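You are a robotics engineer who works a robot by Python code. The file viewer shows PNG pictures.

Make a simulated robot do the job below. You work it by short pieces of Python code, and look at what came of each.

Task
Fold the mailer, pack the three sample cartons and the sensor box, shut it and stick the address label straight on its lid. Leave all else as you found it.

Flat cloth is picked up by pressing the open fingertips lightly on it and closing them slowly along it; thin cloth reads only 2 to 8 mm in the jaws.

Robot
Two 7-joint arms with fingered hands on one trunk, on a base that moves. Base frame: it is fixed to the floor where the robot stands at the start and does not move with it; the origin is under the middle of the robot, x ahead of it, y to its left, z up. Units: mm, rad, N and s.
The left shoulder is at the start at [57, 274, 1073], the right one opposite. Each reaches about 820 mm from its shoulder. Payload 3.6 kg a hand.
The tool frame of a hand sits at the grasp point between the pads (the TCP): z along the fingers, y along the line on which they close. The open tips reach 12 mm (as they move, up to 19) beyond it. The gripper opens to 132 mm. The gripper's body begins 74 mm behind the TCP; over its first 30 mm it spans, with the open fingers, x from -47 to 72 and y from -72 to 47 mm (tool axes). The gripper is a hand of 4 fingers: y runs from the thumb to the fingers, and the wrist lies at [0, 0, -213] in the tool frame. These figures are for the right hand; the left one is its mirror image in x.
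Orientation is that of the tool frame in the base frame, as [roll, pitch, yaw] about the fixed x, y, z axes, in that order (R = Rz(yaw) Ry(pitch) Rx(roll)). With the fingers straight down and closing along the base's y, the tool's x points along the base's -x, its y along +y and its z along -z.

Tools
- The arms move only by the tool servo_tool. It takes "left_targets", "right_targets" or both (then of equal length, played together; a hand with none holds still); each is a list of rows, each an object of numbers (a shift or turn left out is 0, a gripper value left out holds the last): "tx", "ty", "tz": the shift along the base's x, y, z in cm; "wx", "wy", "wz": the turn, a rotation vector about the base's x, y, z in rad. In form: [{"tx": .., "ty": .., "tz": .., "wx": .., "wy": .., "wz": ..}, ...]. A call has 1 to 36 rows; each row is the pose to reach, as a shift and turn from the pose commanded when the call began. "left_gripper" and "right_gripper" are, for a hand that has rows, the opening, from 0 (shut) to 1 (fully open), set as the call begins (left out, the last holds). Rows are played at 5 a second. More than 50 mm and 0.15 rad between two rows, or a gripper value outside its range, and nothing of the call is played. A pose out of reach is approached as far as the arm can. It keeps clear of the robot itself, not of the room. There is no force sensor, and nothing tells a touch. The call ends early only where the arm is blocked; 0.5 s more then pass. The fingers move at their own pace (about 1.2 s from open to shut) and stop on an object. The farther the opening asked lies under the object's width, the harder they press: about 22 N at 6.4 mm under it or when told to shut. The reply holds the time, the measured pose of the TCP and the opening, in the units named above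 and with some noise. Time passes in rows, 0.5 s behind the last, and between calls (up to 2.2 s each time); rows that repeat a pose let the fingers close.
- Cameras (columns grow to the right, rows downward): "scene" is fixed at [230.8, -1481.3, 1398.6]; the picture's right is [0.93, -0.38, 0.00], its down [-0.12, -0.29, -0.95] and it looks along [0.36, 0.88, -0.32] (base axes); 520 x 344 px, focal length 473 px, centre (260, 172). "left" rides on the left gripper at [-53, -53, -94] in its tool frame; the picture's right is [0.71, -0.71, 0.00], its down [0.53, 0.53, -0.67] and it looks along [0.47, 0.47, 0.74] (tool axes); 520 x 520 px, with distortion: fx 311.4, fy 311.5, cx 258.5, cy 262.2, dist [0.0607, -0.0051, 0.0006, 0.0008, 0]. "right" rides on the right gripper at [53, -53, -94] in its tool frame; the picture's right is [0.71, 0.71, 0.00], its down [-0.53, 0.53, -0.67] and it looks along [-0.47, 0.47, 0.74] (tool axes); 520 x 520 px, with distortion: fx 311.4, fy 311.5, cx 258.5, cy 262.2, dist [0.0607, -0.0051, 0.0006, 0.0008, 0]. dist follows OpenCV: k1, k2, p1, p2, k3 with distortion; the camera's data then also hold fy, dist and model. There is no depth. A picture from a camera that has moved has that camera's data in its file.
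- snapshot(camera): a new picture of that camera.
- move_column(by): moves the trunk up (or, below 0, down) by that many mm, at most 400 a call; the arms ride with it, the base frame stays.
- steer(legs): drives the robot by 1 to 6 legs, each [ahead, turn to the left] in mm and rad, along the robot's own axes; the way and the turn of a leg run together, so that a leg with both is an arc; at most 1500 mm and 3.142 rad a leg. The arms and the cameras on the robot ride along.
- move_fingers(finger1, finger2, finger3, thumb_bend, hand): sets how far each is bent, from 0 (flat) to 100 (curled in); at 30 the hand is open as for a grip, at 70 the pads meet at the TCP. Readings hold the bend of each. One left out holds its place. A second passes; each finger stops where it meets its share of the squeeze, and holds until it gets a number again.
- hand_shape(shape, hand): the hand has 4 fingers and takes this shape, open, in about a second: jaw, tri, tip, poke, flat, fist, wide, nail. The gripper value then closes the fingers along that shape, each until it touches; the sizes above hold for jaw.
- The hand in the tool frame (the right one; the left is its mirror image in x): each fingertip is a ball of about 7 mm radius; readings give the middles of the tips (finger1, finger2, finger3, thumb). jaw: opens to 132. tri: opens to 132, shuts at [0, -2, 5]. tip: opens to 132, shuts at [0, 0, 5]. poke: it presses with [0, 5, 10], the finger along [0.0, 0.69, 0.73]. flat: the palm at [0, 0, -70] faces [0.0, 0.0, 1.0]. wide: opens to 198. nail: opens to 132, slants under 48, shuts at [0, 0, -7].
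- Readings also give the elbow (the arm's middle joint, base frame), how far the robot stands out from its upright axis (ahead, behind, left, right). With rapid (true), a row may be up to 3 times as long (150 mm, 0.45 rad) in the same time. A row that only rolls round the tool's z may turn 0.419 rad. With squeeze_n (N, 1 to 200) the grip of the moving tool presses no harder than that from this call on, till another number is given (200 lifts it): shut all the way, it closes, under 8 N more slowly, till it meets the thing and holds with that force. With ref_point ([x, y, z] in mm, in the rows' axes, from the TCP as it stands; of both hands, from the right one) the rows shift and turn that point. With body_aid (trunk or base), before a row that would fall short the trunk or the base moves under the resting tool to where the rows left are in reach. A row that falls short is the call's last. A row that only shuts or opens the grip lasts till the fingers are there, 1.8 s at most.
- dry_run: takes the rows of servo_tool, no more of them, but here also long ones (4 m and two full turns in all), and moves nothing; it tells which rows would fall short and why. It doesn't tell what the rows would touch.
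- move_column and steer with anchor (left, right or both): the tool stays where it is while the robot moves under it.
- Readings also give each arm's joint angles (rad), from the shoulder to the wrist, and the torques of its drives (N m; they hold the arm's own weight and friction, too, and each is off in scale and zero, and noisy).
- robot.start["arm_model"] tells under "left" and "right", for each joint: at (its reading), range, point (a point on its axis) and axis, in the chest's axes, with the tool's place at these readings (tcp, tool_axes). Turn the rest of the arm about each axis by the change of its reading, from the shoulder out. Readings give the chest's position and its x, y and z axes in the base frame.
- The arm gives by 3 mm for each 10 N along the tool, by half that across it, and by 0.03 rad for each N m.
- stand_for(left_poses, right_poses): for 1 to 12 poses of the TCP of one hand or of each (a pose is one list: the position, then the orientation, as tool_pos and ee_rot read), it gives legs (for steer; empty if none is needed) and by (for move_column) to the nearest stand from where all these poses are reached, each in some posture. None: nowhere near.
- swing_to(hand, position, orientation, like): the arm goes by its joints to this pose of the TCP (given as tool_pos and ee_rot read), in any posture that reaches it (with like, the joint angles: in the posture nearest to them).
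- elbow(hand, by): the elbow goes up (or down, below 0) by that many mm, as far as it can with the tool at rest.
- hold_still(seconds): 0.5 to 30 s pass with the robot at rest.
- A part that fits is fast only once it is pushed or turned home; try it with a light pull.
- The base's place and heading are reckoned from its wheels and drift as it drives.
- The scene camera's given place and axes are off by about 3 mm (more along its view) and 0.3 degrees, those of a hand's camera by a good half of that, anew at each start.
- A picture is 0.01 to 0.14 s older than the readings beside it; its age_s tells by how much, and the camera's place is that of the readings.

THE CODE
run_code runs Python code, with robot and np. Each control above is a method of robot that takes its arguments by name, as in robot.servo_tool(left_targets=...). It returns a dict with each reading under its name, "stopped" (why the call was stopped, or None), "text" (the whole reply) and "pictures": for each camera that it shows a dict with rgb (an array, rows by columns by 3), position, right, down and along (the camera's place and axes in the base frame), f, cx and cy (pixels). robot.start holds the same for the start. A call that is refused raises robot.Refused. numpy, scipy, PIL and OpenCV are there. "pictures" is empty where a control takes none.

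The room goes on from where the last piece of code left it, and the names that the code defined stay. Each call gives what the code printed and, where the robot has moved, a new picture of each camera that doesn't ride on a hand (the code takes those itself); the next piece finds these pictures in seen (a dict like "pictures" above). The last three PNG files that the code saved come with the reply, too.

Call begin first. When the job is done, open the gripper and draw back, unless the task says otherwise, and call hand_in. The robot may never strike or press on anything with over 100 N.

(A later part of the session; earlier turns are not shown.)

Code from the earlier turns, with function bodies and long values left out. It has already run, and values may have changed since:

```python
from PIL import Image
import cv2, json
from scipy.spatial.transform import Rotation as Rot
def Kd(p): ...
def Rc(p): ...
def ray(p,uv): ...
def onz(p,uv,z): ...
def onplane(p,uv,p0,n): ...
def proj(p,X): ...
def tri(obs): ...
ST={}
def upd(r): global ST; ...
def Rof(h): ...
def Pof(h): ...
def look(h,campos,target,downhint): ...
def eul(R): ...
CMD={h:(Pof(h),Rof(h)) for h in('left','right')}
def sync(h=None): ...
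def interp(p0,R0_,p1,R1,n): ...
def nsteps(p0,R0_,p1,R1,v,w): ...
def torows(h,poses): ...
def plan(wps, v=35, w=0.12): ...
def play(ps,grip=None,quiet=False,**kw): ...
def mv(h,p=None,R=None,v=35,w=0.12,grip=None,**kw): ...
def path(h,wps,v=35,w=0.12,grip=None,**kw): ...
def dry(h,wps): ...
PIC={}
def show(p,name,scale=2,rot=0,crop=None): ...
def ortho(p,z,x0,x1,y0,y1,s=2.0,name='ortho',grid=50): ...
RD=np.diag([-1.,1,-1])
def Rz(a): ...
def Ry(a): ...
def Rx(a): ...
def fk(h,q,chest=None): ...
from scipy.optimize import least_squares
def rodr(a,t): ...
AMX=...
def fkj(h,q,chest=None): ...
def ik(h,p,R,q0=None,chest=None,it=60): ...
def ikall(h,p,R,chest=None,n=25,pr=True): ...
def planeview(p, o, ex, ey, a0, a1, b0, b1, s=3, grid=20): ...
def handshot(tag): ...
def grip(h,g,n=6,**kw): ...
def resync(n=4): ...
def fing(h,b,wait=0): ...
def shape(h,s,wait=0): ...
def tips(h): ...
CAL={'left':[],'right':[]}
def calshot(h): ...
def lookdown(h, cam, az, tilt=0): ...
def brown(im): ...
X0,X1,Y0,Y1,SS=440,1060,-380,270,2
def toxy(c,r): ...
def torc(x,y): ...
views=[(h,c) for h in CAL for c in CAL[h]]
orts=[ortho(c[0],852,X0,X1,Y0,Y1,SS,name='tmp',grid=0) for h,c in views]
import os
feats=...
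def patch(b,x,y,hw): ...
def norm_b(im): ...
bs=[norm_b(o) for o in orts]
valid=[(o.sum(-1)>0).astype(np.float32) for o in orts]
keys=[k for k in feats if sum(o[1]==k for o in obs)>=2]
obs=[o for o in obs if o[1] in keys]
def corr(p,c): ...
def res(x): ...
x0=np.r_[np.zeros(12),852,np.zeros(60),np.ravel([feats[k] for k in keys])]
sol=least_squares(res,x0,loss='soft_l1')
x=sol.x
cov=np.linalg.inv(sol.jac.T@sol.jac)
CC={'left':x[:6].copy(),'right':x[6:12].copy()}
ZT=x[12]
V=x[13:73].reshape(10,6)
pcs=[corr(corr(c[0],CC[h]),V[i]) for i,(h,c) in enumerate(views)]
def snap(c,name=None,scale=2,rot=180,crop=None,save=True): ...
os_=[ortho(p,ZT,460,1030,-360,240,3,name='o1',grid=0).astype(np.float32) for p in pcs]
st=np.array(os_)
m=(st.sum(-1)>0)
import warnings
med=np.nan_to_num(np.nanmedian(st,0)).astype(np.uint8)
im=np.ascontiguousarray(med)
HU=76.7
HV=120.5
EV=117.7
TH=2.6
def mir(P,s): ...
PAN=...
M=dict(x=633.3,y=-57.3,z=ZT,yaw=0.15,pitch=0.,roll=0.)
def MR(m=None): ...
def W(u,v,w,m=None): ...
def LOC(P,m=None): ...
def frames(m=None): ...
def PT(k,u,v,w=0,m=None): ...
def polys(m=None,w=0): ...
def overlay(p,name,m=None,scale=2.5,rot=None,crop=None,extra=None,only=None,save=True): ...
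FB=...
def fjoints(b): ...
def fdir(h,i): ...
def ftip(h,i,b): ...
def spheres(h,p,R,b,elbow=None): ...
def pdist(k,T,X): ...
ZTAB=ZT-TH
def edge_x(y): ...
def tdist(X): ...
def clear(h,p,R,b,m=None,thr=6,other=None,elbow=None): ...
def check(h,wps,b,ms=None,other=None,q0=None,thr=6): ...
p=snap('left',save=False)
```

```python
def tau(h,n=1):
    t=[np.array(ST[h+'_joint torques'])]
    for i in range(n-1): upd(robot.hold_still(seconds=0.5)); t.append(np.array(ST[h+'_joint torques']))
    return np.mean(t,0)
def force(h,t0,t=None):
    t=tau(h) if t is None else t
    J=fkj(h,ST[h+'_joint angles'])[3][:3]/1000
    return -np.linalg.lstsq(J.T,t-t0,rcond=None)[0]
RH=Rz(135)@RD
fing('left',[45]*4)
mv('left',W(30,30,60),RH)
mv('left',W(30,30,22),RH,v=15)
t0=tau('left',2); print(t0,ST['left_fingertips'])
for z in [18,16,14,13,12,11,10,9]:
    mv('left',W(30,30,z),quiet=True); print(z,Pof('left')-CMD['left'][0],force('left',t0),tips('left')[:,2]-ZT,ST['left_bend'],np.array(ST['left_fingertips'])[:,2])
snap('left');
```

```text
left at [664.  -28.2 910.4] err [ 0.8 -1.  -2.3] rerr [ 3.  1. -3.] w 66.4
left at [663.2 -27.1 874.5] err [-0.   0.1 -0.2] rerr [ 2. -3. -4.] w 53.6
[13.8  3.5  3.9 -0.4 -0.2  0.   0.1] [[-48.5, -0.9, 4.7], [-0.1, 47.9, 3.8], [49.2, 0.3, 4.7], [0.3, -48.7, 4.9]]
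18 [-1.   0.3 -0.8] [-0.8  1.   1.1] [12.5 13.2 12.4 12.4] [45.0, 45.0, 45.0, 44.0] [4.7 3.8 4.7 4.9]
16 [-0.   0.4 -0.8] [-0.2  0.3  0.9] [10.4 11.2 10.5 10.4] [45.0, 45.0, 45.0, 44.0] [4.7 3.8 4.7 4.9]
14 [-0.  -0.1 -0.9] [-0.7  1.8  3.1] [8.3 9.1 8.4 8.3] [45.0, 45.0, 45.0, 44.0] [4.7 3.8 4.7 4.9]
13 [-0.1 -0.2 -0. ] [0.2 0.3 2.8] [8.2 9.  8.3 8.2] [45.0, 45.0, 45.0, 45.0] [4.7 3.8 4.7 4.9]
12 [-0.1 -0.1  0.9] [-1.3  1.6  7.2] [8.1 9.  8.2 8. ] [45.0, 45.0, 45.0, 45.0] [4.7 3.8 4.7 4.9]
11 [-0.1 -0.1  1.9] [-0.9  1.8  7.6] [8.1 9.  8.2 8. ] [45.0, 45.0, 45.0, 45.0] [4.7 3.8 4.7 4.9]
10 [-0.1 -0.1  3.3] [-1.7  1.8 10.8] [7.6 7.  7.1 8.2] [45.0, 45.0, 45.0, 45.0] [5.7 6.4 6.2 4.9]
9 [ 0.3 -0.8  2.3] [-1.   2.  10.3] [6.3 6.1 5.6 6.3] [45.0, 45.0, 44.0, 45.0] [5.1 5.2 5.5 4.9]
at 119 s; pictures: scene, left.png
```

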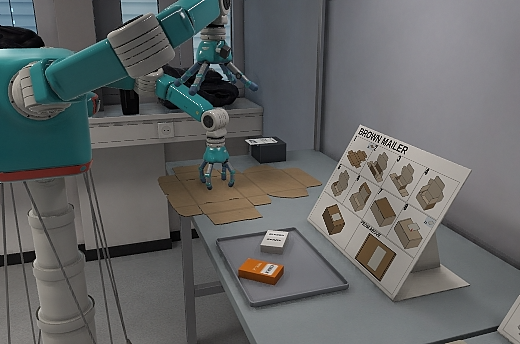

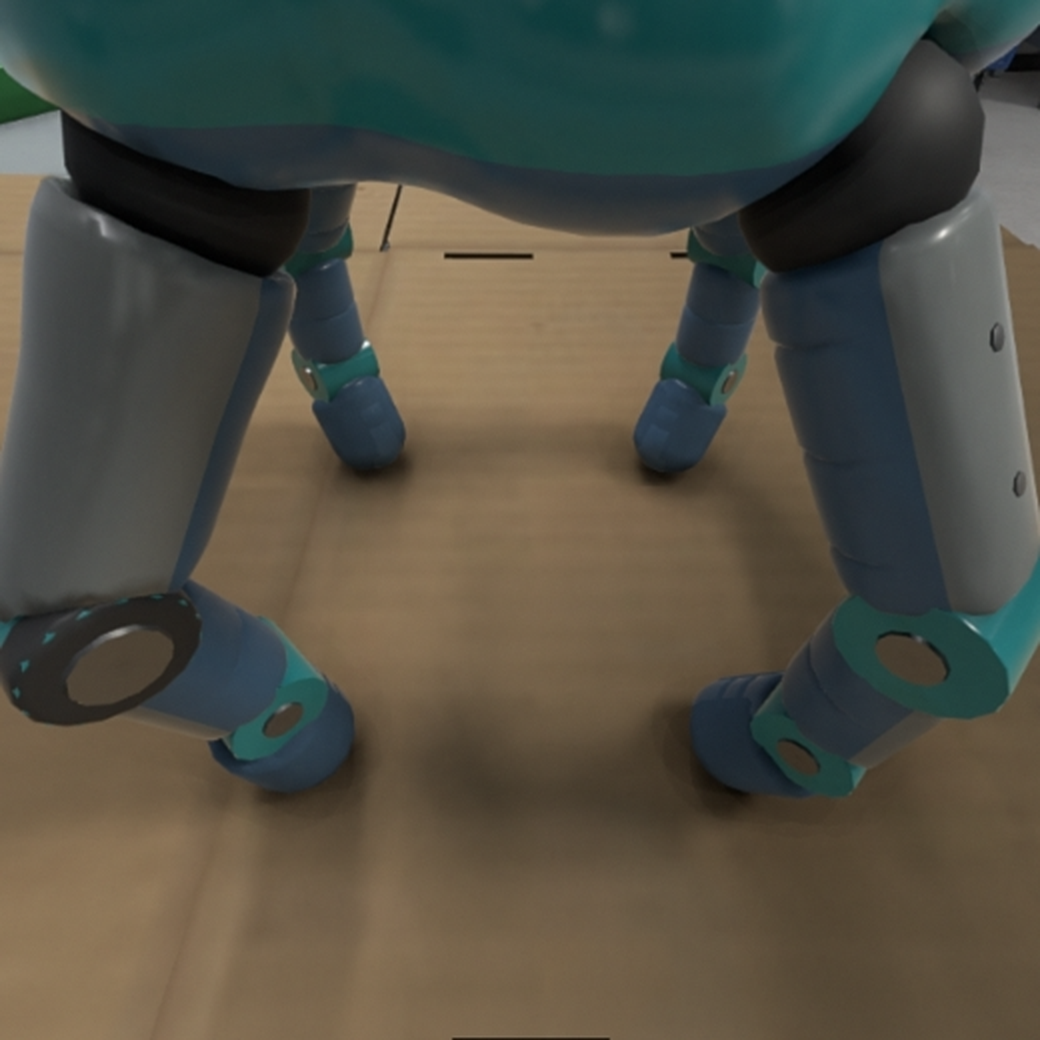

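```python
mv('left',W(30,30,10.5),quiet=True)
def RP(h,i,az,t=0,roll=0):
    # tool orientation: finger i points to azimuth az, tool z tilted by t from straight down toward that azimuth; roll about the azimuth direction
    d=RD@fdir(h,i); a0=np.degrees(np.arctan2(d[1],d[0]))
    return Rz(az)@Rx(roll)@Ry(-t)@Rz(-a0)@RD
def tippose(h,i,b,tip,R): return (np.array(tip,float)-R@ftip(h,i,b),R)
def mm(**k):
    m=dict(M); m.update(k); return m
BP=['c','c','c',0]
angs=[0,15,30,45,60,75,90,105,120]
ms=[mm(F=a) for a in angs]
wps=[tippose('right',3,0,PT('F',-HU-52,-50,-TH-7.3,m),RP('right',3,40,np.interp(a,[0,60,120],[40,30,15]))) for a,m in zip(angs,ms)]
pre=[tippose('right',3,0,W(-185,-90,60),wps[0][1]),tippose('right',3,0,W(-175,-85,-18),wps[0][1]),tippose('right',3,0,W(-HU-52,-50,-16),wps[0][1])]
oth=spheres('left',*CMD['left'],[45]*4,np.array(ST['left_elbow']))
check('right',pre+wps,BP,[M]*3+ms,oth)
print(clear('left',*CMD['left'],[45]*4,ms[-1],thr=15))
dry('right',pre+wps);
```

```text
0 [ 396.3 -191.7  838.5] e10 [-0.7, -0.2, -0.3, 2.4, -2.8, 1.3, -0.8] []
1 [ 406.2 -186.6  760.5] e2 [-0.7, -0.3, -0.2, 2.1, -2.8, 1.1, -1.1] []
2 [ 452.5 -151.5  762.5] e16 [-0.5, -0.4, -0.2, 2.0, -2.8, 1.1, -1.1] ['F/f3.1 3']
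3 [ 452.5 -151.5  768.6] e17 [-0.5, -0.4, -0.2, 2.0, -2.8, 1.1, -1.1] ['F/f3.1 -3']
4 [ 449.6 -153.5  785.4] e26 [-0.5, -0.4, -0.2, 2.1, -2.8, 1.2, -1.0] ['F/f3.2 -1']
5 [ 450.4 -155.5  802. ] e35 [-0.5, -0.4, -0.1, 2.1, -2.8, 1.3, -1.0] ['F/f3.3 0']
6 [ 454.6 -157.3  817.4] e44 [-0.5, -0.4, -0.1, 2.1, -2.8, 1.4, -1.0] ['F/f3.3 -0']
7 [ 461.9 -159.1  830.9] e52 [-0.4, -0.4, -0.1, 2.2, -2.8, 1.5, -1.0] ['F/f3.3 -0']
8 [ 470.7 -161.5  843.6] e63 [-0.3, -0.4, -0.0, 2.2, -2.8, 1.6, -0.9] ['F/f3.3 -0']
9 [ 481.2 -163.7  853.2] e73 [-0.2, -0.4, 0.0, 2.2, -2.8, 1.7, -0.9] ['F/f3.3 0']
10 [ 492.5 -165.7  859.4] e84 [-0.1, -0.4, 0.1, 2.1, -2.8, 1.8, -0.8] ['F/f3.3 0']
11 [ 503.9 -167.4  862.3] e94 [-0.0, -0.4, 0.1, 2.1, -2.8, 1.8, -0.8] ['F/f3.3 -0']
['base/f0.3 -2', 'B/f3.3 6', 'table/f0.3 1']
right hand would fall short: row 1, 2, 3, 4, 5, 6, 7, 8 (row 1: joint 4, 6 at its end (1 is at the shoulder); short by 261.0 mm and 0.925 rad; another posture of the arm reaches the last pose; with body_aid the robot looks for a place from which the rows are in reach)
right fingertips at the last pose, as now bent (base frame): [[567.0, -251.0, 878.0], [423.0, -236.0, 852.0], [433.0, -92.0, 879.0], [577.0, -106.0, 907.0]]
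at 120 s; pictures: scene
```

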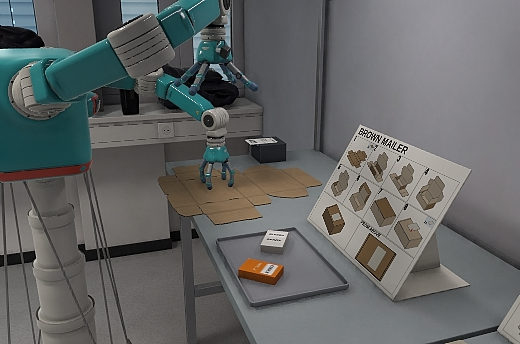

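```python
def track(h,wps,q0=None,p0=None):
    # follow path with small steps + nullspace drift to the joint middles; returns list of (q,e,P)
    rg=AMX[h][3]; q=np.array(ST[h+'_joint angles'] if q0 is None else q0,float); cur=fkj(h,q)[:2]; out=[]
    for p,R in wps:
        p=np.array(p,float); n=nsteps(*cur,p,R,30,0.12); emax=0
        for pp,RR in interp(*cur,p,R,n):
            J=fkj(h,q)[3]; nv=np.linalg.svd(J/np.array([1000,1000,1000,1,1,1])[:,None])[2][-1]
            x=(q-rg.mean(1))/(rg[:,1]-rg[:,0])*2; g=-(x**7)
            q=np.clip(q+nv*np.clip(nv@g*0.5,-0.08,0.08),rg[:,0]+0.03,rg[:,1]-0.03)
            q,e,P=ik(h,pp,RR,q,it=15); emax=max(emax,e)
        out.append((q.copy(),emax,P)); cur=(p,R)
    return out
def check(h,wps,b,ms=None,other=None,q0=None,thr=6):
    tr=track(h,wps,q0)
    for i,((p,R),(q,e,P)) in enumerate(zip(wps,tr)):
        print(i,np.array(p),'e%.0f'%e,np.round(q,1).tolist(),clear(h,p,R,b,ms[i] if ms else None,thr,other,P[3]))
    return q
for az,t in [(40,40),(40,25),(60,35),(75,35),(20,30),(0,30)]:
    p,R=tippose('right',3,0,W(-175,-50,-18),RP('right',3,az,t))
    print(az,t,p-213*R[:,2]); ikall('right',p,R,n=12)
```

```text
40 40 [ 301.3 -239.6  923.7]
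0.42 [-0.01, 0.6, -1.08, 2.1, -0.1, -0.93, -2.56] [ 178.5 -499.5  958.3]
0.41 [0.21, 0.69, -1.31, 2.1, -0.17, -0.97, -2.26] [ 241.3 -517.5  979. ]
0.33 [-0.52, 0.04, -0.51, 2.07, 0.13, -0.95, 2.67] [  29.4 -336.1  947.2]
0.28 [1.12, 0.45, -2.29, 2.09, -0.24, -1.21, -1.11] [ 457.3 -408.7 1099.5]
40 25 [ 324.3 -220.3  973.7]
0.31 [0.08, 0.55, -1.04, 2.2, 0.13, -1.35, -2.65] [ 207.  -484.3  952.5]
0.3 [0.44, 0.68, -1.4, 2.21, 0.18, -1.29, -2.23] [ 308.  -508.2 1000.1]
0.26 [-0.46, -0.04, -0.53, 2.18, -0.06, -1.38, 2.74] [  51.1 -310.3  940.1]
0.25 [0.0, 0.5, -0.97, 2.2, 0.11, -1.36, -2.75] [ 183.9 -472.2  944.6]
60 35 [ 360.1 -278.   941.2]
0.41 [0.64, 0.86, -1.6, 2.1, 0.17, -0.74, -2.35] [ 346.5 -542.3 1058.7]
0.41 [0.57, 0.86, -1.52, 2.1, 0.21, -0.76, -2.45] [ 331.  -545.4 1048.4]
0.41 [-0.37, 0.01, -0.32, 2.07, 0.38, -1.31, 2.26] [  76.4 -335.   929.9]
0.36 [-0.22, 0.35, -0.56, 2.07, 0.45, -1.15, 2.64] [ 117.  -435.2  934.6]
75 35 [ 407.5 -297.7  941.2]
0.54 [-0.14, 0.29, -0.42, 1.97, 0.67, -1.31, 2.27] [ 146.7 -422.6  927.6]
0.46 [0.02, 0.56, -0.67, 1.98, 0.76, -1.09, 2.54] [ 194.3 -492.9  955.6]
0.44 [0.89, 0.88, -1.79, 2.0, 0.39, -0.47, -2.56] [ 394.8 -534.  1108. ]
0.4 [1.19, 0.76, -2.17, 1.99, -0.14, -0.42, -1.79] [ 450.7 -486.  1157. ]
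20 30 [ 283.1 -171.6  957.9]
0.39 [-0.07, 0.36, -1.09, 2.13, -0.26, -1.39, -2.37] [ 156.  -430.4  929.2]
0.38 [0.21, 0.47, -1.33, 2.13, -0.17, -1.47, -2.03] [ 243.4 -458.3  947.7]
0.36 [-0.28, 0.22, -0.92, 2.12, -0.33, -1.31, -2.64] [  92.7 -387.8  928.7]
0.33 [-0.3, 0.2, -0.9, 2.12, -0.33, -1.3, -2.67] [  87.3 -383.2  929.4]
0 30 [ 271.8 -107.8  957.9]
0.44 [-0.08, 0.16, -1.15, 1.99, -0.49, -1.57, -2.07] [ 149.8 -367.4  918.3]
0.43 [1.19, 0.07, -2.1, 1.99, 0.48, -1.58, -0.62] [ 456.7 -285.3 1093.1]
0.33 [0.14, 0.24, -1.31, 2.0, -0.33, -1.68, -1.82] [ 219.9 -390.7  924.5]
0.33 [1.4, -0.08, -2.24, 1.98, 0.62, -1.43, -0.38] [ 461.1 -226.9 1141.7]
at 120 s; pictures: none, as the robot has not moved
```

```python
BP=[70,5,70,70]
angs=[0,15,30,45,60,75,90,105,120]
ms=[mm(F=a) for a in angs]
wps=[tippose('right',1,5,PT('F',-HU-55,-50,-TH-7.3,m),RP('right',1,50,np.interp(a,[0,60,120],[40,32,18]))) for a,m in zip(angs,ms)]
pre=[tippose('right',1,5,W(-185,-90,60),wps[0][1]),tippose('right',1,5,W(-175,-85,-20),wps[0][1]),tippose('right',1,5,W(-HU-55,-50,-18),wps[0][1])]
P1,R1=np.array([480,-420,1130.]),RP('right',1,50,15)
o=ikall('right',P1,R1)
q1=[q for m,q,el in o if q[5]<0 and el[2]>1150][0]; print(q1)
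check('right',pre+wps,BP,[M]*3+ms,oth,q0=q1)
fing('right',[70,30,70,70])
def swing(h,p,R,like=None):
    a=dict(hand=h,position=[float(v) for v in p],orientation=eul(R))
    if like is not None: a['like']=[float(v) for v in like]
    r=upd(robot.swing_to(**a)); 
    if r['stopped']: print('STOPPED',r['stopped']); sync(h)
    else: CMD[h]=(np.array(p,float),R)
    print(h,Pof(h),Pof(h)-CMD[h][0],ST[h+'_joint angles'])
swing('right',P1,R1,q1)
print(Pof('left')-CMD['left'][0],force('left',t0))
dry('right',pre+wps);
```

```text
0.32 [-0.53, 1.98, 0.71, 2.19, 2.02, -1.2, -0.18] [ 207.4 -626.8 1357.5]
0.26 [0.41, 1.65, -0.05, 2.25, 1.87, -1.5, -0.05] [ 233.1 -649.3 1271.5]
0.25 [0.42, 1.4, 0.08, 2.25, 1.77, -1.76, 0.02] [ 261.4 -644.  1204.6]
0.21 [2.21, -0.15, 2.06, 2.3, 1.38, 1.59, 0.65] [ 427.3 -176.4 1379.6]
[-0.5  2.   0.7  2.2  2.  -1.2 -0.2]
0 [ 405.3 -199.4  843.6] e142 [-1.1, 2.5, 0.4, 2.5, -0.4, -0.2, 2.1] []
1 [ 415.2 -194.3  763.6] e213 [-1.1, 2.5, 0.4, 2.5, -0.4, -0.4, 2.0] []
2 [ 458.5 -159.2  765.6] e232 [-1.1, 2.5, 0.5, 2.5, -0.2, -0.4, 1.9] ['F/f1.1 2']
3 [ 458.5 -159.2  773.7] e225 [-1.1, 2.5, 0.5, 2.5, -0.2, -0.4, 1.9] ['F/f1.1 -6']
4 [ 456.6 -161.   790.6] e209 [-1.1, 2.5, 0.5, 2.5, -0.1, -0.4, 1.9] ['F/f1.1 -2']
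5 [ 458.5 -162.8  807.2] e196 [-1.1, 2.5, 0.5, 2.5, -0.0, -0.4, 1.8] ['F/f1.2 -0']
6 [ 464.1 -164.4  822.6] e183 [-1.1, 2.5, 0.6, 2.4, 0.1, -0.1, 1.7] ['F/f1.3 -0']
7 [ 472.7 -166.   835.7] e174 [-1.1, 2.5, 0.6, 2.5, 0.2, -0.4, 1.6] ['F/f1.3 -0']
8 [ 482.9 -168.7  848. ] e164 [-1.1, 2.5, 0.7, 2.5, 0.4, -0.4, 1.4] ['F/f1.3 0']
9 [ 494.8 -171.   857.1] e160 [-1.1, 2.5, 0.7, 2.5, 0.6, -0.4, 1.3] ['F/f1.3 0']
10 [ 507.5 -173.2  862.6] e160 [-1.1, 2.5, 0.8, 2.4, 0.8, -0.4, 1.1] ['F/f1.3 0']
11 [ 520.  -175.1  864.5] e162 [-1.1, 2.5, 0.8, 2.4, 1.0, -0.5, 1.0] ['F/f1.3 0', 'table/f2.3 2']
right [ 480.1 -419.7 1130.3] [0.1 0.3 0.3] [-0.466, 1.983, 0.646, 2.204, 2.023, -1.196, -0.176]
[1.9 0.  1.8] [0.1 2.9 6.5]
right hand would fall short: row 1, 2, 3, 4, 5, 6, 7, 8, 9, 10, 11, 12 (row 1: joint 1, 4 at its end (1 is at the shoulder); short by 186.0 mm and 0.209 rad; another posture of the arm reaches the last pose; with body_aid the robot looks for a place from which the rows are in reach)
right fingertips at the last pose, as now bent (base frame): [[514.0, -168.0, 858.0], [566.0, -121.0, 882.0], [528.0, -179.0, 858.0], [517.0, -179.0, 858.0]]
at 127 s; pictures: scene
```

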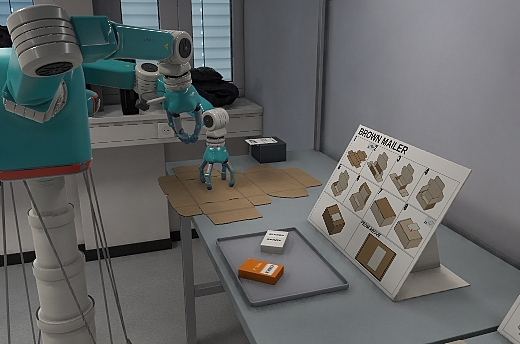

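```python
P1,R1=np.array([490,-400,1030.]),RP('right',1,50,15)
q1,e,P=ik('right',P1,R1,[1.0,1.0,-1.1,2.0,1.6,-1.2,0.3]); print(np.round(q1,2).tolist(),e,P[3])
pre=[tippose('right',1,5,W(-175,-110,60),wps[0][1]),tippose('right',1,5,W(-175,-85,-20),wps[0][1]),tippose('right',1,5,W(-HU-55,-50,-18),wps[0][1])]
check('right',pre+wps,BP,[M]*3+ms,oth,q0=q1)
```

```text
[0.88, 1.71, -0.96, 2.34, 1.63, -1.09, 0.01] 0.018481178855996476 [ 253.2 -641.2 1296. ]
0 [ 415.3 -219.3  843.6] e1 [-0.3, 0.5, -0.4, 2.4, 0.5, -1.2, -0.3] []
1 [ 415.2 -194.3  763.6] e0 [-0.3, 0.4, -0.5, 2.1, 0.4, -0.9, -0.4] []
2 [ 458.5 -159.2  765.6] e0 [-0.2, 0.3, -0.6, 2.0, 0.4, -1.0, -0.3] ['F/f1.1 2']
3 [ 458.5 -159.2  773.7] e0 [-0.2, 0.3, -0.6, 2.0, 0.4, -1.0, -0.3] ['F/f1.1 -6']
4 [ 456.6 -161.   790.6] e0 [-0.2, 0.3, -0.6, 2.1, 0.3, -1.1, -0.3] ['F/f1.1 -2']
5 [ 458.5 -162.8  807.2] e0 [-0.1, 0.3, -0.6, 2.1, 0.3, -1.2, -0.3] ['F/f1.2 -0']
6 [ 464.1 -164.4  822.6] e0 [-0.1, 0.3, -0.6, 2.2, 0.3, -1.3, -0.2] ['F/f1.3 -0']
7 [ 472.7 -166.   835.7] e0 [-0.0, 0.3, -0.5, 2.2, 0.4, -1.4, -0.2] ['F/f1.3 -0']
8 [ 482.9 -168.7  848. ] e0 [0.0, 0.3, -0.5, 2.2, 0.4, -1.6, -0.2] ['F/f1.3 0']
9 [ 494.8 -171.   857.1] e0 [0.1, 0.3, -0.5, 2.1, 0.4, -1.7, -0.1] ['F/f1.3 0']
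10 [ 507.5 -173.2  862.6] e0 [0.2, 0.3, -0.5, 2.1, 0.4, -1.7, -0.1] ['F/f1.3 0']
11 [ 520.  -175.1  864.5] e0 [0.3, 0.3, -0.5, 2.0, 0.5, -1.8, -0.1] ['F/f1.3 0', 'table/f2.3 2']
at 127 s; pictures: none, as the robot has not moved
```

```python
def cpath(h,wps,b,m=None,other=None,thr=6,start=None,q0=None):
    cur=start or CMD[h]; bad={}
    for i,(p,R) in enumerate(wps):
        p=np.array(p,float)
        for pp,RR in interp(*cur,p,R,nsteps(*cur,p,R,8,0.05)):
            for s in clear(h,pp,RR,b,m,thr,other):
                k,v=s.rsplit(' ',1); bad[(i,k)]=min(bad.get((i,k),99),float(v))
        cur=(p,R)
    tr=track(h,wps,q0)
    print('clear:',bad,'ik err',[round(t[1]) for t in tr]); return bad
def other(h,b): return spheres(h,*CMD[h],b,np.array(ST[h+'_elbow']))
P1=np.array([520,-380,1010.])
q1,e,P=ik('right',P1,R1,[0.9,1.0,-1.1,2.0,1.6,-1.2,0.3]); print(np.round(q1,2).tolist(),e,P[3])
swing('right',P1,R1,q1)
fing('right',BP)
pre=[tippose('right',1,5,W(-130,-130,100),wps[0][1]),tippose('right',1,5,W(-170,-90,30),wps[0][1]),tippose('right',1,5,W(-172,-85,-22),wps[0][1]),tippose('right',1,5,W(-HU-57,-50,-22),wps[0][1])]
cpath('right',pre,BP,None,other('left',[45]*4))
dry('right',pre+wps);
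```

```text
[0.89, 1.54, -0.96, 2.25, 1.53, -1.16, 0.07] 0.38674622061972425 [ 292.3 -634.2 1260.4]
right [ 519.3 -379.9 1010.2] [-0.7  0.1  0.2] [0.873, 1.539, -0.932, 2.257, 1.541, -1.169, 0.073]
clear: {(3, 'F/f1.1'): 6.0} ik err [0, 0, 0, 0]
every row is in reach
right fingertips at the last pose, as now bent (base frame): [[514.0, -168.0, 858.0], [577.0, -108.0, 904.0], [528.0, -179.0, 858.0], [517.0, -179.0, 858.0]]
at 132 s; pictures: scene
```

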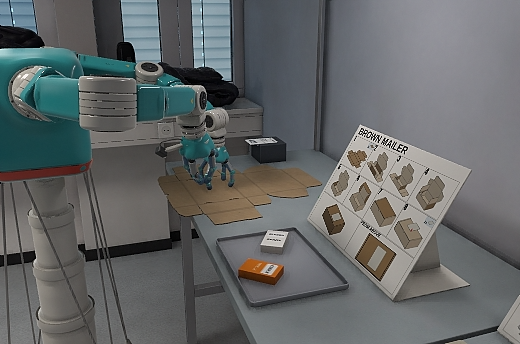

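```python
def scene(name='sc',m=None,ov=True,crop=(130,90,370,260),s=6):
    p=snap('scene',save=False)
    if ov: overlay(p,name,m,scale=s,crop=crop)
    else: show(p,name,s,0,crop)
    return p
path('right',pre,v=30)
tr0=tau('right',2)
path('right',wps[1:4],v=10)
print(force('right',tr0),ST['right_bend'],ST['right_fingertips'][1],force('left',t0))
scene(ov=False); snap('right');
```

```text
right at [ 454.5 -160.2  760.9] err [-2.  -1.  -0.7] rerr [-1. -2.  2.] w 0.1
right at [ 463.3 -165.7  821.7] err [-0.8 -1.3 -0.9] rerr [-3. -2.  6.] w 0.1
[-5.6 -2.2 -2.2] [68.0, 11.0, 68.0, 70.0] [-0.3, 90.5, -5.2] [ 0.2  0.6 10.1]
at 138 s; pictures: scene, sc.png, right.png
```

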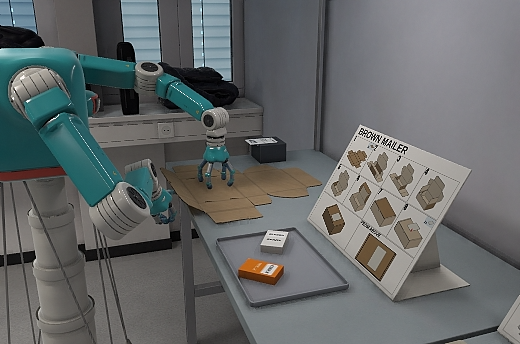

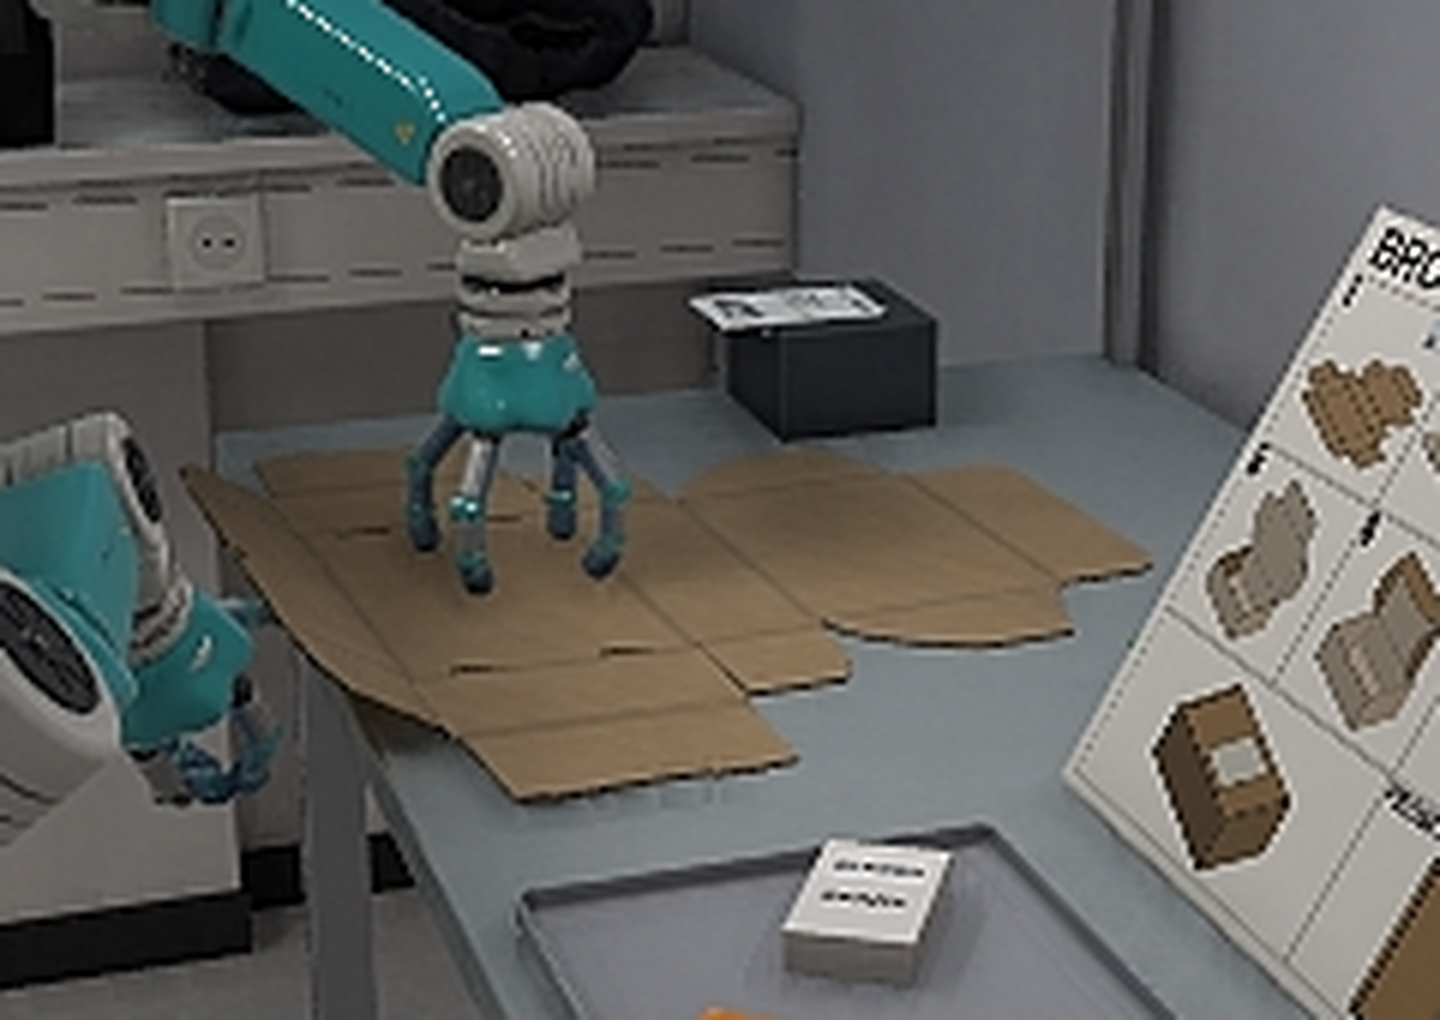

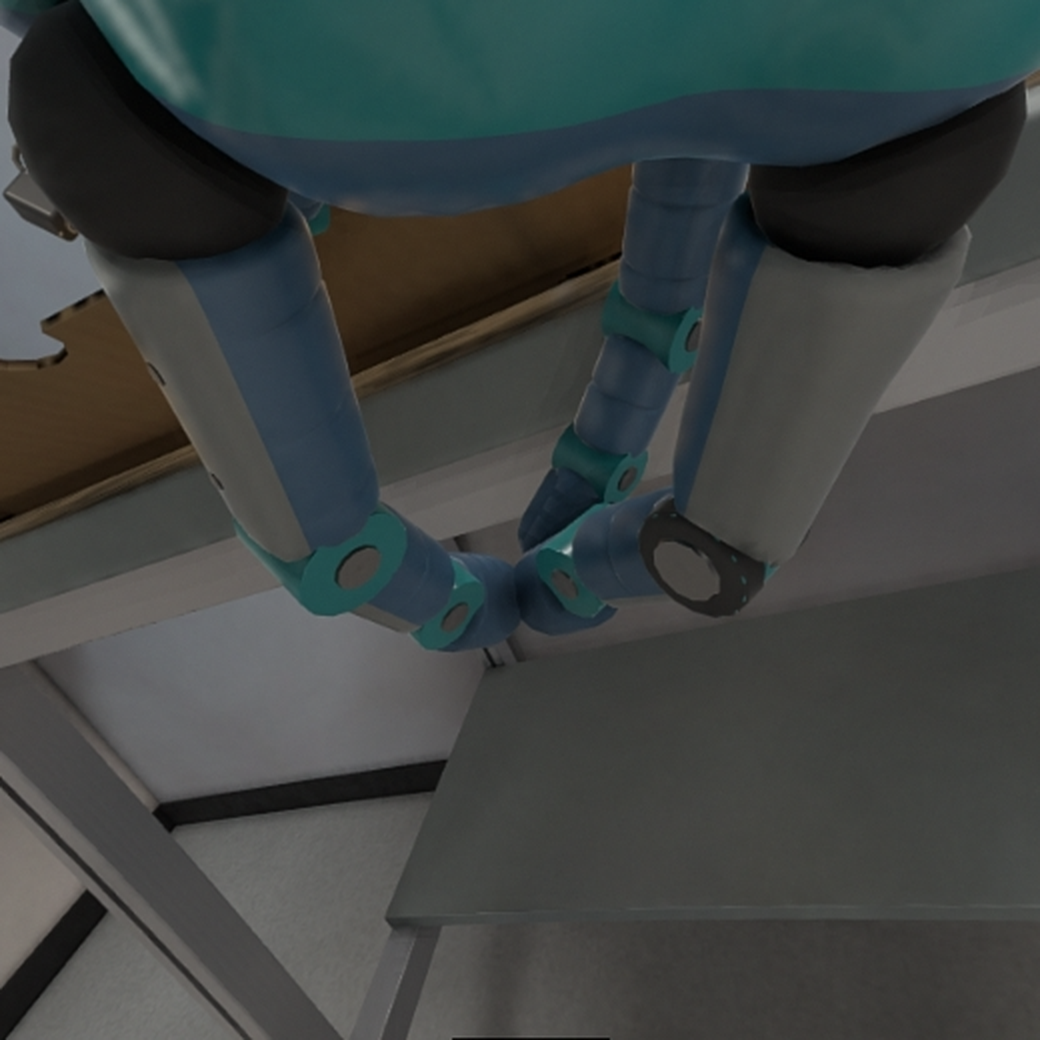

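```python
path('right',wps[4:],v=10)
print(force('right',tr0),ST['right_bend'],ST['right_fingertips'][1],force('left',t0),LOC(tips('right')[1]))
a=overlay(snap('scene',save=False),'sc',mm(F=120),scale=6,crop=(140,130,290,240),save=False)
path('right',wps[7:3:-1],v=15)
b=overlay(snap('scene',save=False),'sc',mm(F=90),scale=6,crop=(140,130,290,240),save=False)
Image.fromarray(np.hstack([a,b])).save('sc.png')
overlay(snap('left',save=False),'left',mm(F=90),scale=2);
```

```text
right at [ 518.8 -174.8  865.2] err [-1.2  0.3  0.7] rerr [ 1.  4. 11.] w 0.1
[-10.4  -0.9  -5.7] [68.0, 9.0, 68.0, 70.0] [0.0, 92.7, -7.2] [0.7 1.  6.7] [-59.9 -51.   47.8]
right at [ 472.4 -165.8  834.6] err [-0.3  0.2 -1.1] rerr [-5. -1.  5.] w 0.1
at 143 s; pictures: scene, sc.png, left.png
```

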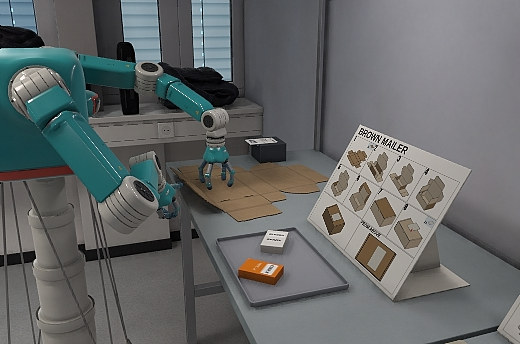

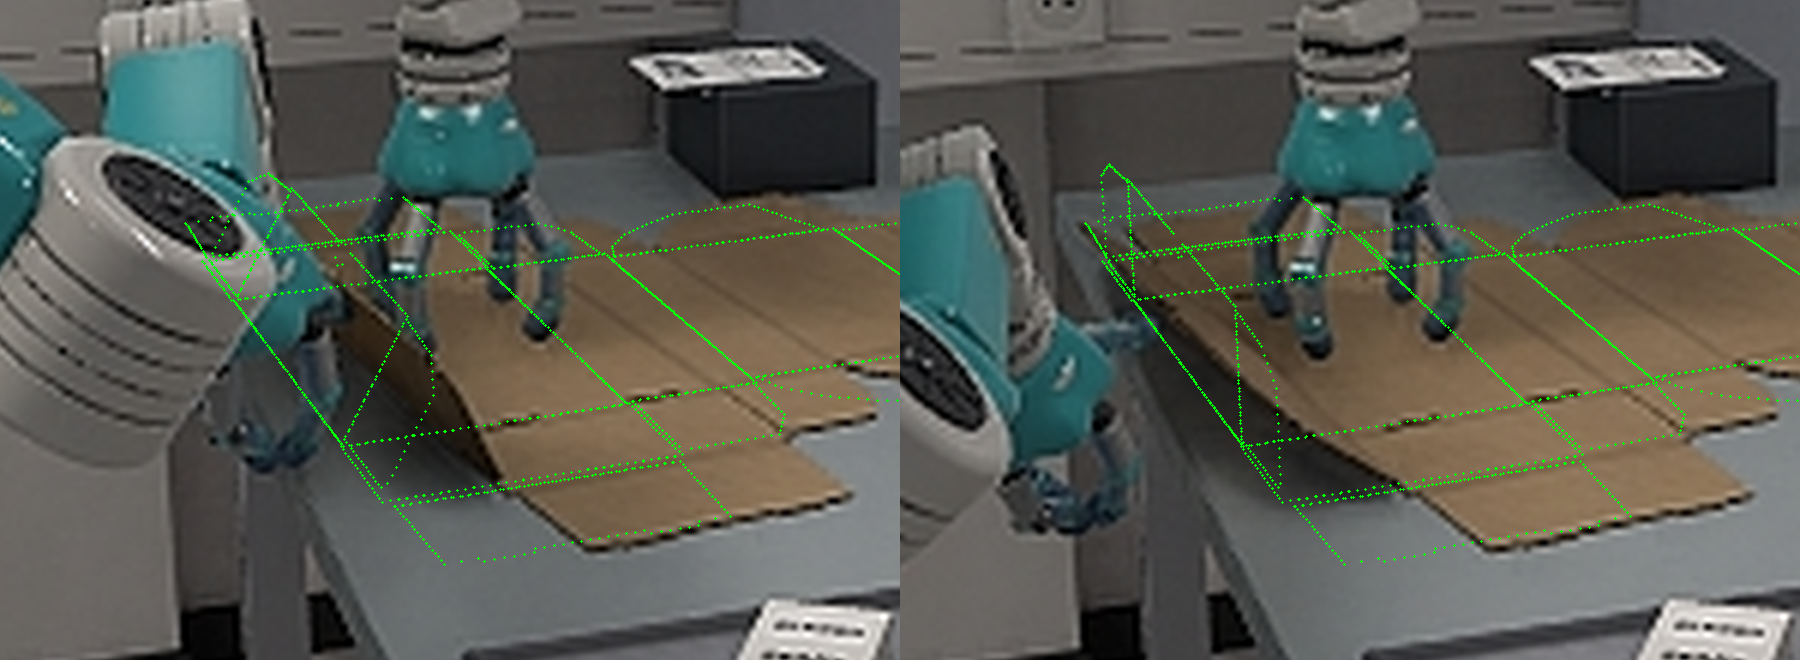

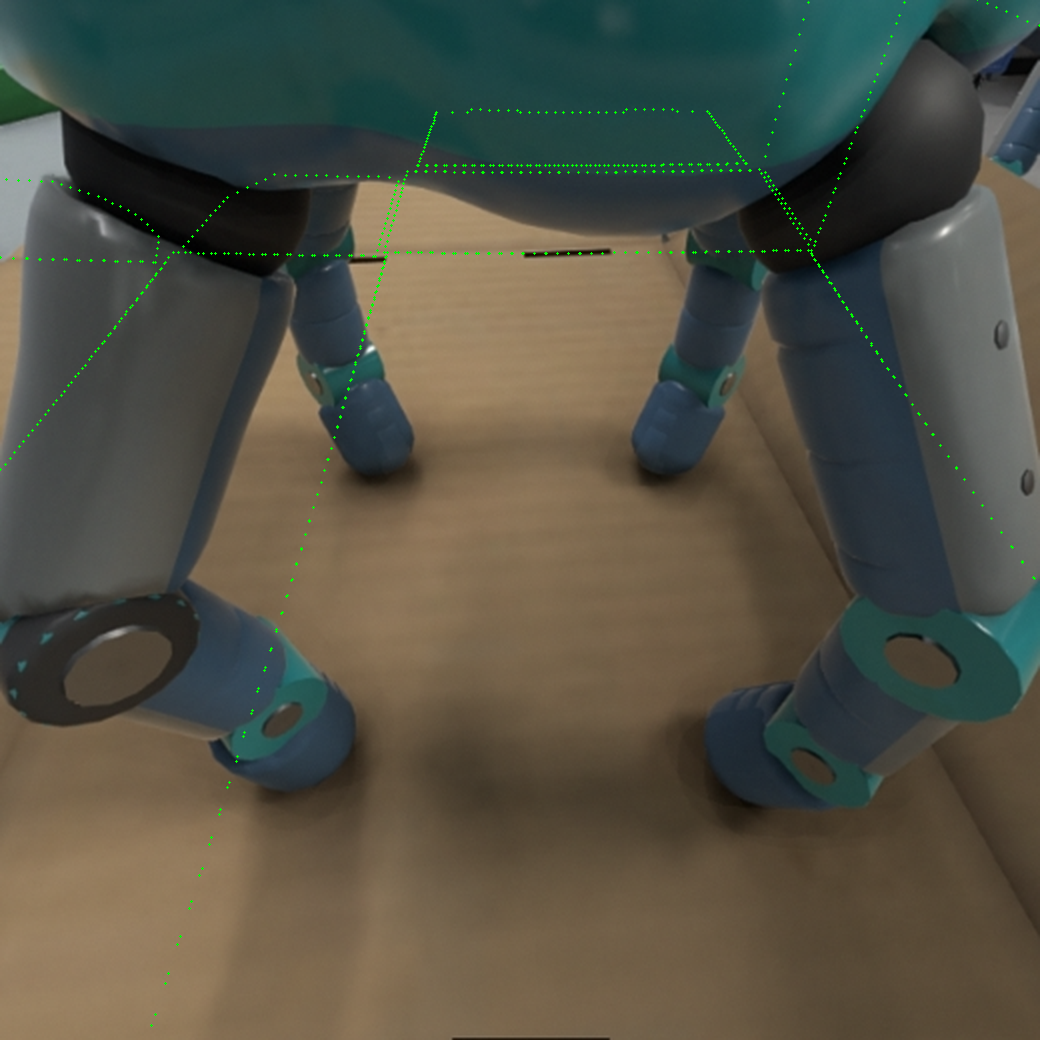

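```python
def unrot(p,uv,scale):
    c,r=(uv[0]+0.5)/scale-0.5,(uv[1]+0.5)/scale-0.5
    return (519-c,519-r) if p.get('dist') is not None else (c,r)
def fit(obs,params,scale=2.5,m=None,apply=True):
    m=dict(m or M)
    def res(x):
        mm_=dict(m); mm_.update(zip(params,x)); T=frames(mm_)
        return np.r_[np.ravel([proj(p,T[k][0]@np.array([u,v,0.])+T[k][1])[0]-unrot(p,uv,scale) for p,k,u,v,uv in obs]),(x-[m[k] for k in params])*0.003]
    s=least_squares(res,[m[k] for k in params]); m.update(zip(params,map(float,s.x)))
    print({k:round(m[k],1) for k in params},'res',s.fun[:2*len(obs)].round(1))
    if apply: M.update(m)
    return m
mv('right',CMD['right'][0]+[-20,-40,60])
p,R=lookdown('right',[540,-330,1080],45,-10)
print(p); 
path('right',[(CMD['right'][0]+[10,-60,110],None),(p,R)])
shape('right','wide')
M.update(x=683,F=30)
overlay(snap('right',save=False),'right');
```

```text
right at [ 452.8 -206.8  895.6] err [ 0.1 -0.8 -0.1] rerr [-5. -1.  5.] w 0.1
[ 602.8 -263.9  999.3]
right at [ 457.3 -232.3  943.4] err [-145.5   31.6  -55.9] rerr [ 462.  -37. -646.] w 0.1
at 147 s; pictures: scene, right.png
```

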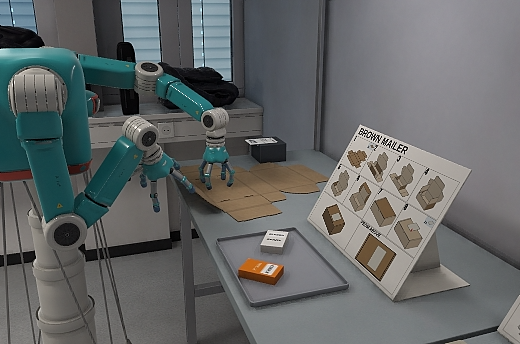

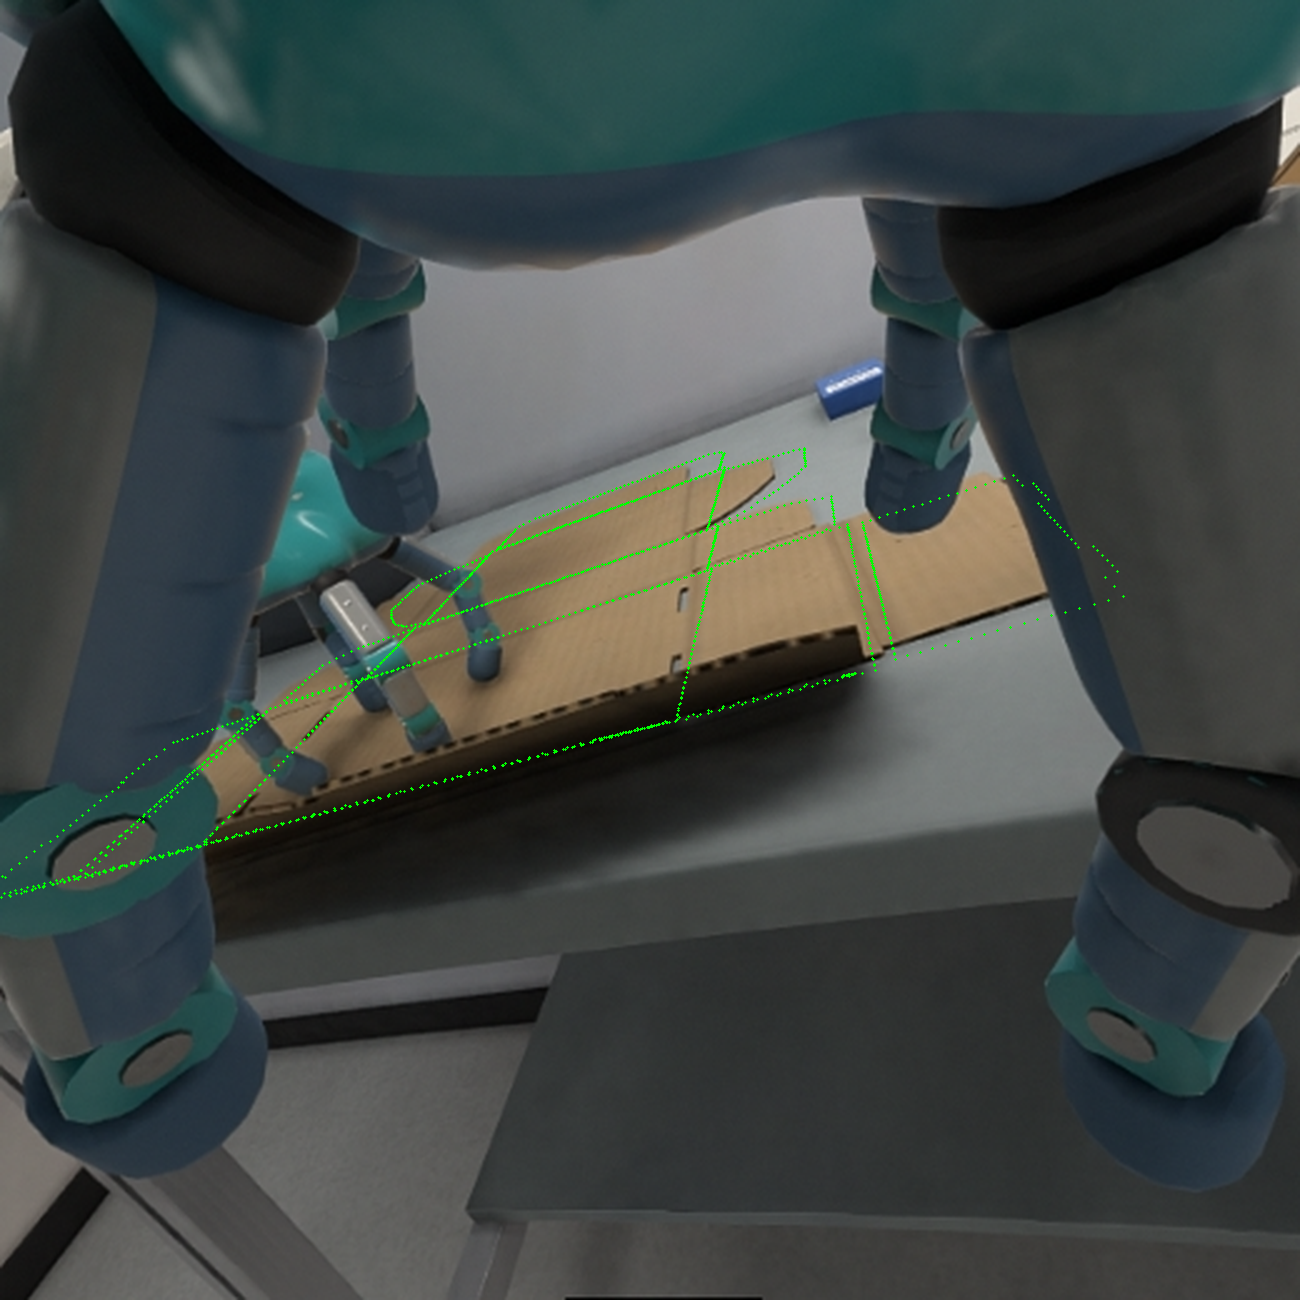

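```python
r=upd(robot.hold_still(seconds=0.5)); print(r['text'])
sync('right')
class Short(Exception): pass
def play(ps,grip=None,quiet=False,tol=9,**kw):
    hs=list(ps); N=len(ps[hs[0]]); r=None
    for i in range(0,N,36):
        a=dict(kw)
        for h in hs:
            a[h+'_targets']=torows(h,ps[h][i:i+36])
            if grip and h in grip and i==0: a[h+'_gripper']=float(grip[h])
        r=upd(robot.servo_tool(**a)); globals()['LAST']=r
        extra=[l for l in r['text'].split('\n') if l and l.split(':')[0] not in r and not l.startswith('at ')]
        if extra: print('MSG',extra)
        for h in hs: CMD[h]=ps[h][i:i+36][-1]
        bad=[h for h in hs if np.linalg.norm(Pof(h)-CMD[h][0])>tol or np.linalg.norm(Rot.from_matrix(Rof(h)@CMD[h][1].T).as_rotvec())>0.08]
        if r['stopped'] or bad:
            print('STOPPED',r['stopped'],bad,[(Pof(h),CMD[h][0],ST[h+'_joint angles']) for h in hs])
            for h in hs: sync(h)
            raise Short()
    if not quiet:
        for h in hs: print(h,'at',Pof(h),'err',Pof(h)-CMD[h][0],'rerr',np.round(Rot.from_matrix(Rof(h)@CMD[h][1].T).as_rotvec()*1000),'w',ST[h+'_grip_width'],np.round(ST[h+'_joint angles'],1).tolist())
    return r
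p,R=lookdown('right',[540,-330,1080],45,-10)
dry('right',[(p,R)]); dry('right',[(CMD['right'][0]+[100,-40,0],CMD['right'][1]),(p,R)]);
```

```text
time_s: 147.9
left_tool_pos: [661.4, -26.8, 864.7]
left_ee_rot: [3.138, 0.002, -0.79]
left_grip_width: 54.4
left_shape: fingers
left_bend: [44.0, 45.0, 47.0, 45.0]
left_fingertips: [[-49.9, -0.4, 5.0], [-0.1, 47.7, 4.7], [46.9, -0.7, 3.8], [-0.3, -48.3, 5.5]]
left_joint angles: [1.47, 0.216, -1.714, 0.939, -1.408, 1.147, 1.754]
left_joint torques: [11.71, 1.36, 2.77, -0.72, -0.35, -0.42, 0.21]
left_elbow: [492.8, 177.8, 1195.0]
right_tool_pos: [457.4, -232.1, 943.4]
right_ee_rot: [2.58, 0.002, 2.445]
right_grip_width: 197.7
right_shape: wide
right_bend: [0.0, 0.0, 0.0, 3.0]
right_fingertips: [[102.4, 0.4, -16.3], [0.5, 102.1, -15.0], [-102.5, 0.9, -16.1], [-0.2, -104.8, -19.0]]
right_joint angles: [-0.03, 0.01, -0.12, 2.512, 0.419, -2.005, -0.485]
right_joint torques: [3.61, -0.57, -0.06, 3.85, 0.15, 0.26, 0.14]
right_elbow: [184.7, -344.6, 915.7]
trunk travel left (down, up): [-507.0, 169.0]
robot x, y, heading: [145.0, -61.6, 0.009]
stands out: [575.0, 258.0, 347.0, 338.0]
chest position: [146.8, -62.4, 1228.4]
chest axes: [[0.9999, 0.0068, -0.0092], [-0.0068, 1.0, -0.0001], [0.0092, 0.0002, 1.0]]
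every row is in reach
right fingertips at the last pose, as now bent (base frame): [[501.0, -266.0, 1004.0], [601.0, -165.0, 1027.0], [703.0, -267.0, 1028.0], [602.0, -371.0, 1006.0]]
every row is in reach
right fingertips at the last pose, as now bent (base frame): [[501.0, -266.0, 1004.0], [601.0, -165.0, 1027.0], [703.0, -267.0, 1028.0], [602.0, -371.0, 1006.0]]
at 148 s; pictures: scene
```

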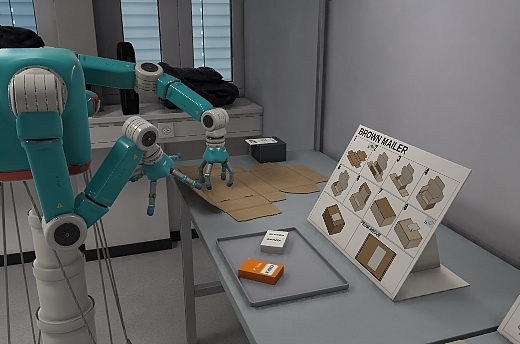

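```python
_play=play
def play(ps,grip=None,quiet=False,tol=9,pre=True,**kw):
    if pre:
        a={}
        for h in ps:
            N=len(ps[h]); idx=sorted(set(np.linspace(0,N-1,min(N,36)).round().astype(int)))
            a[h+'_targets']=torows(h,[ps[h][i] for i in idx])
        t=robot.dry_run(**a)['text']
        if 'fall short' in t or 'would' in t:
            print('DRY:',t); raise Short()
    return _play(ps,grip,quiet,tol,**kw)
mv('right',p,R)
upd(robot.hold_still(seconds=0.5))
overlay(snap('right',save=False),'right');
```

```text
right at [ 602.9 -264.   999.9] err [ 0.1 -0.1  0.6] rerr [-6.  4. -5.] w 197.6 [0.8, 0.7, -0.5, 1.9, 1.1, -1.9, -0.6]
at 150 s; pictures: scene, right.png
```

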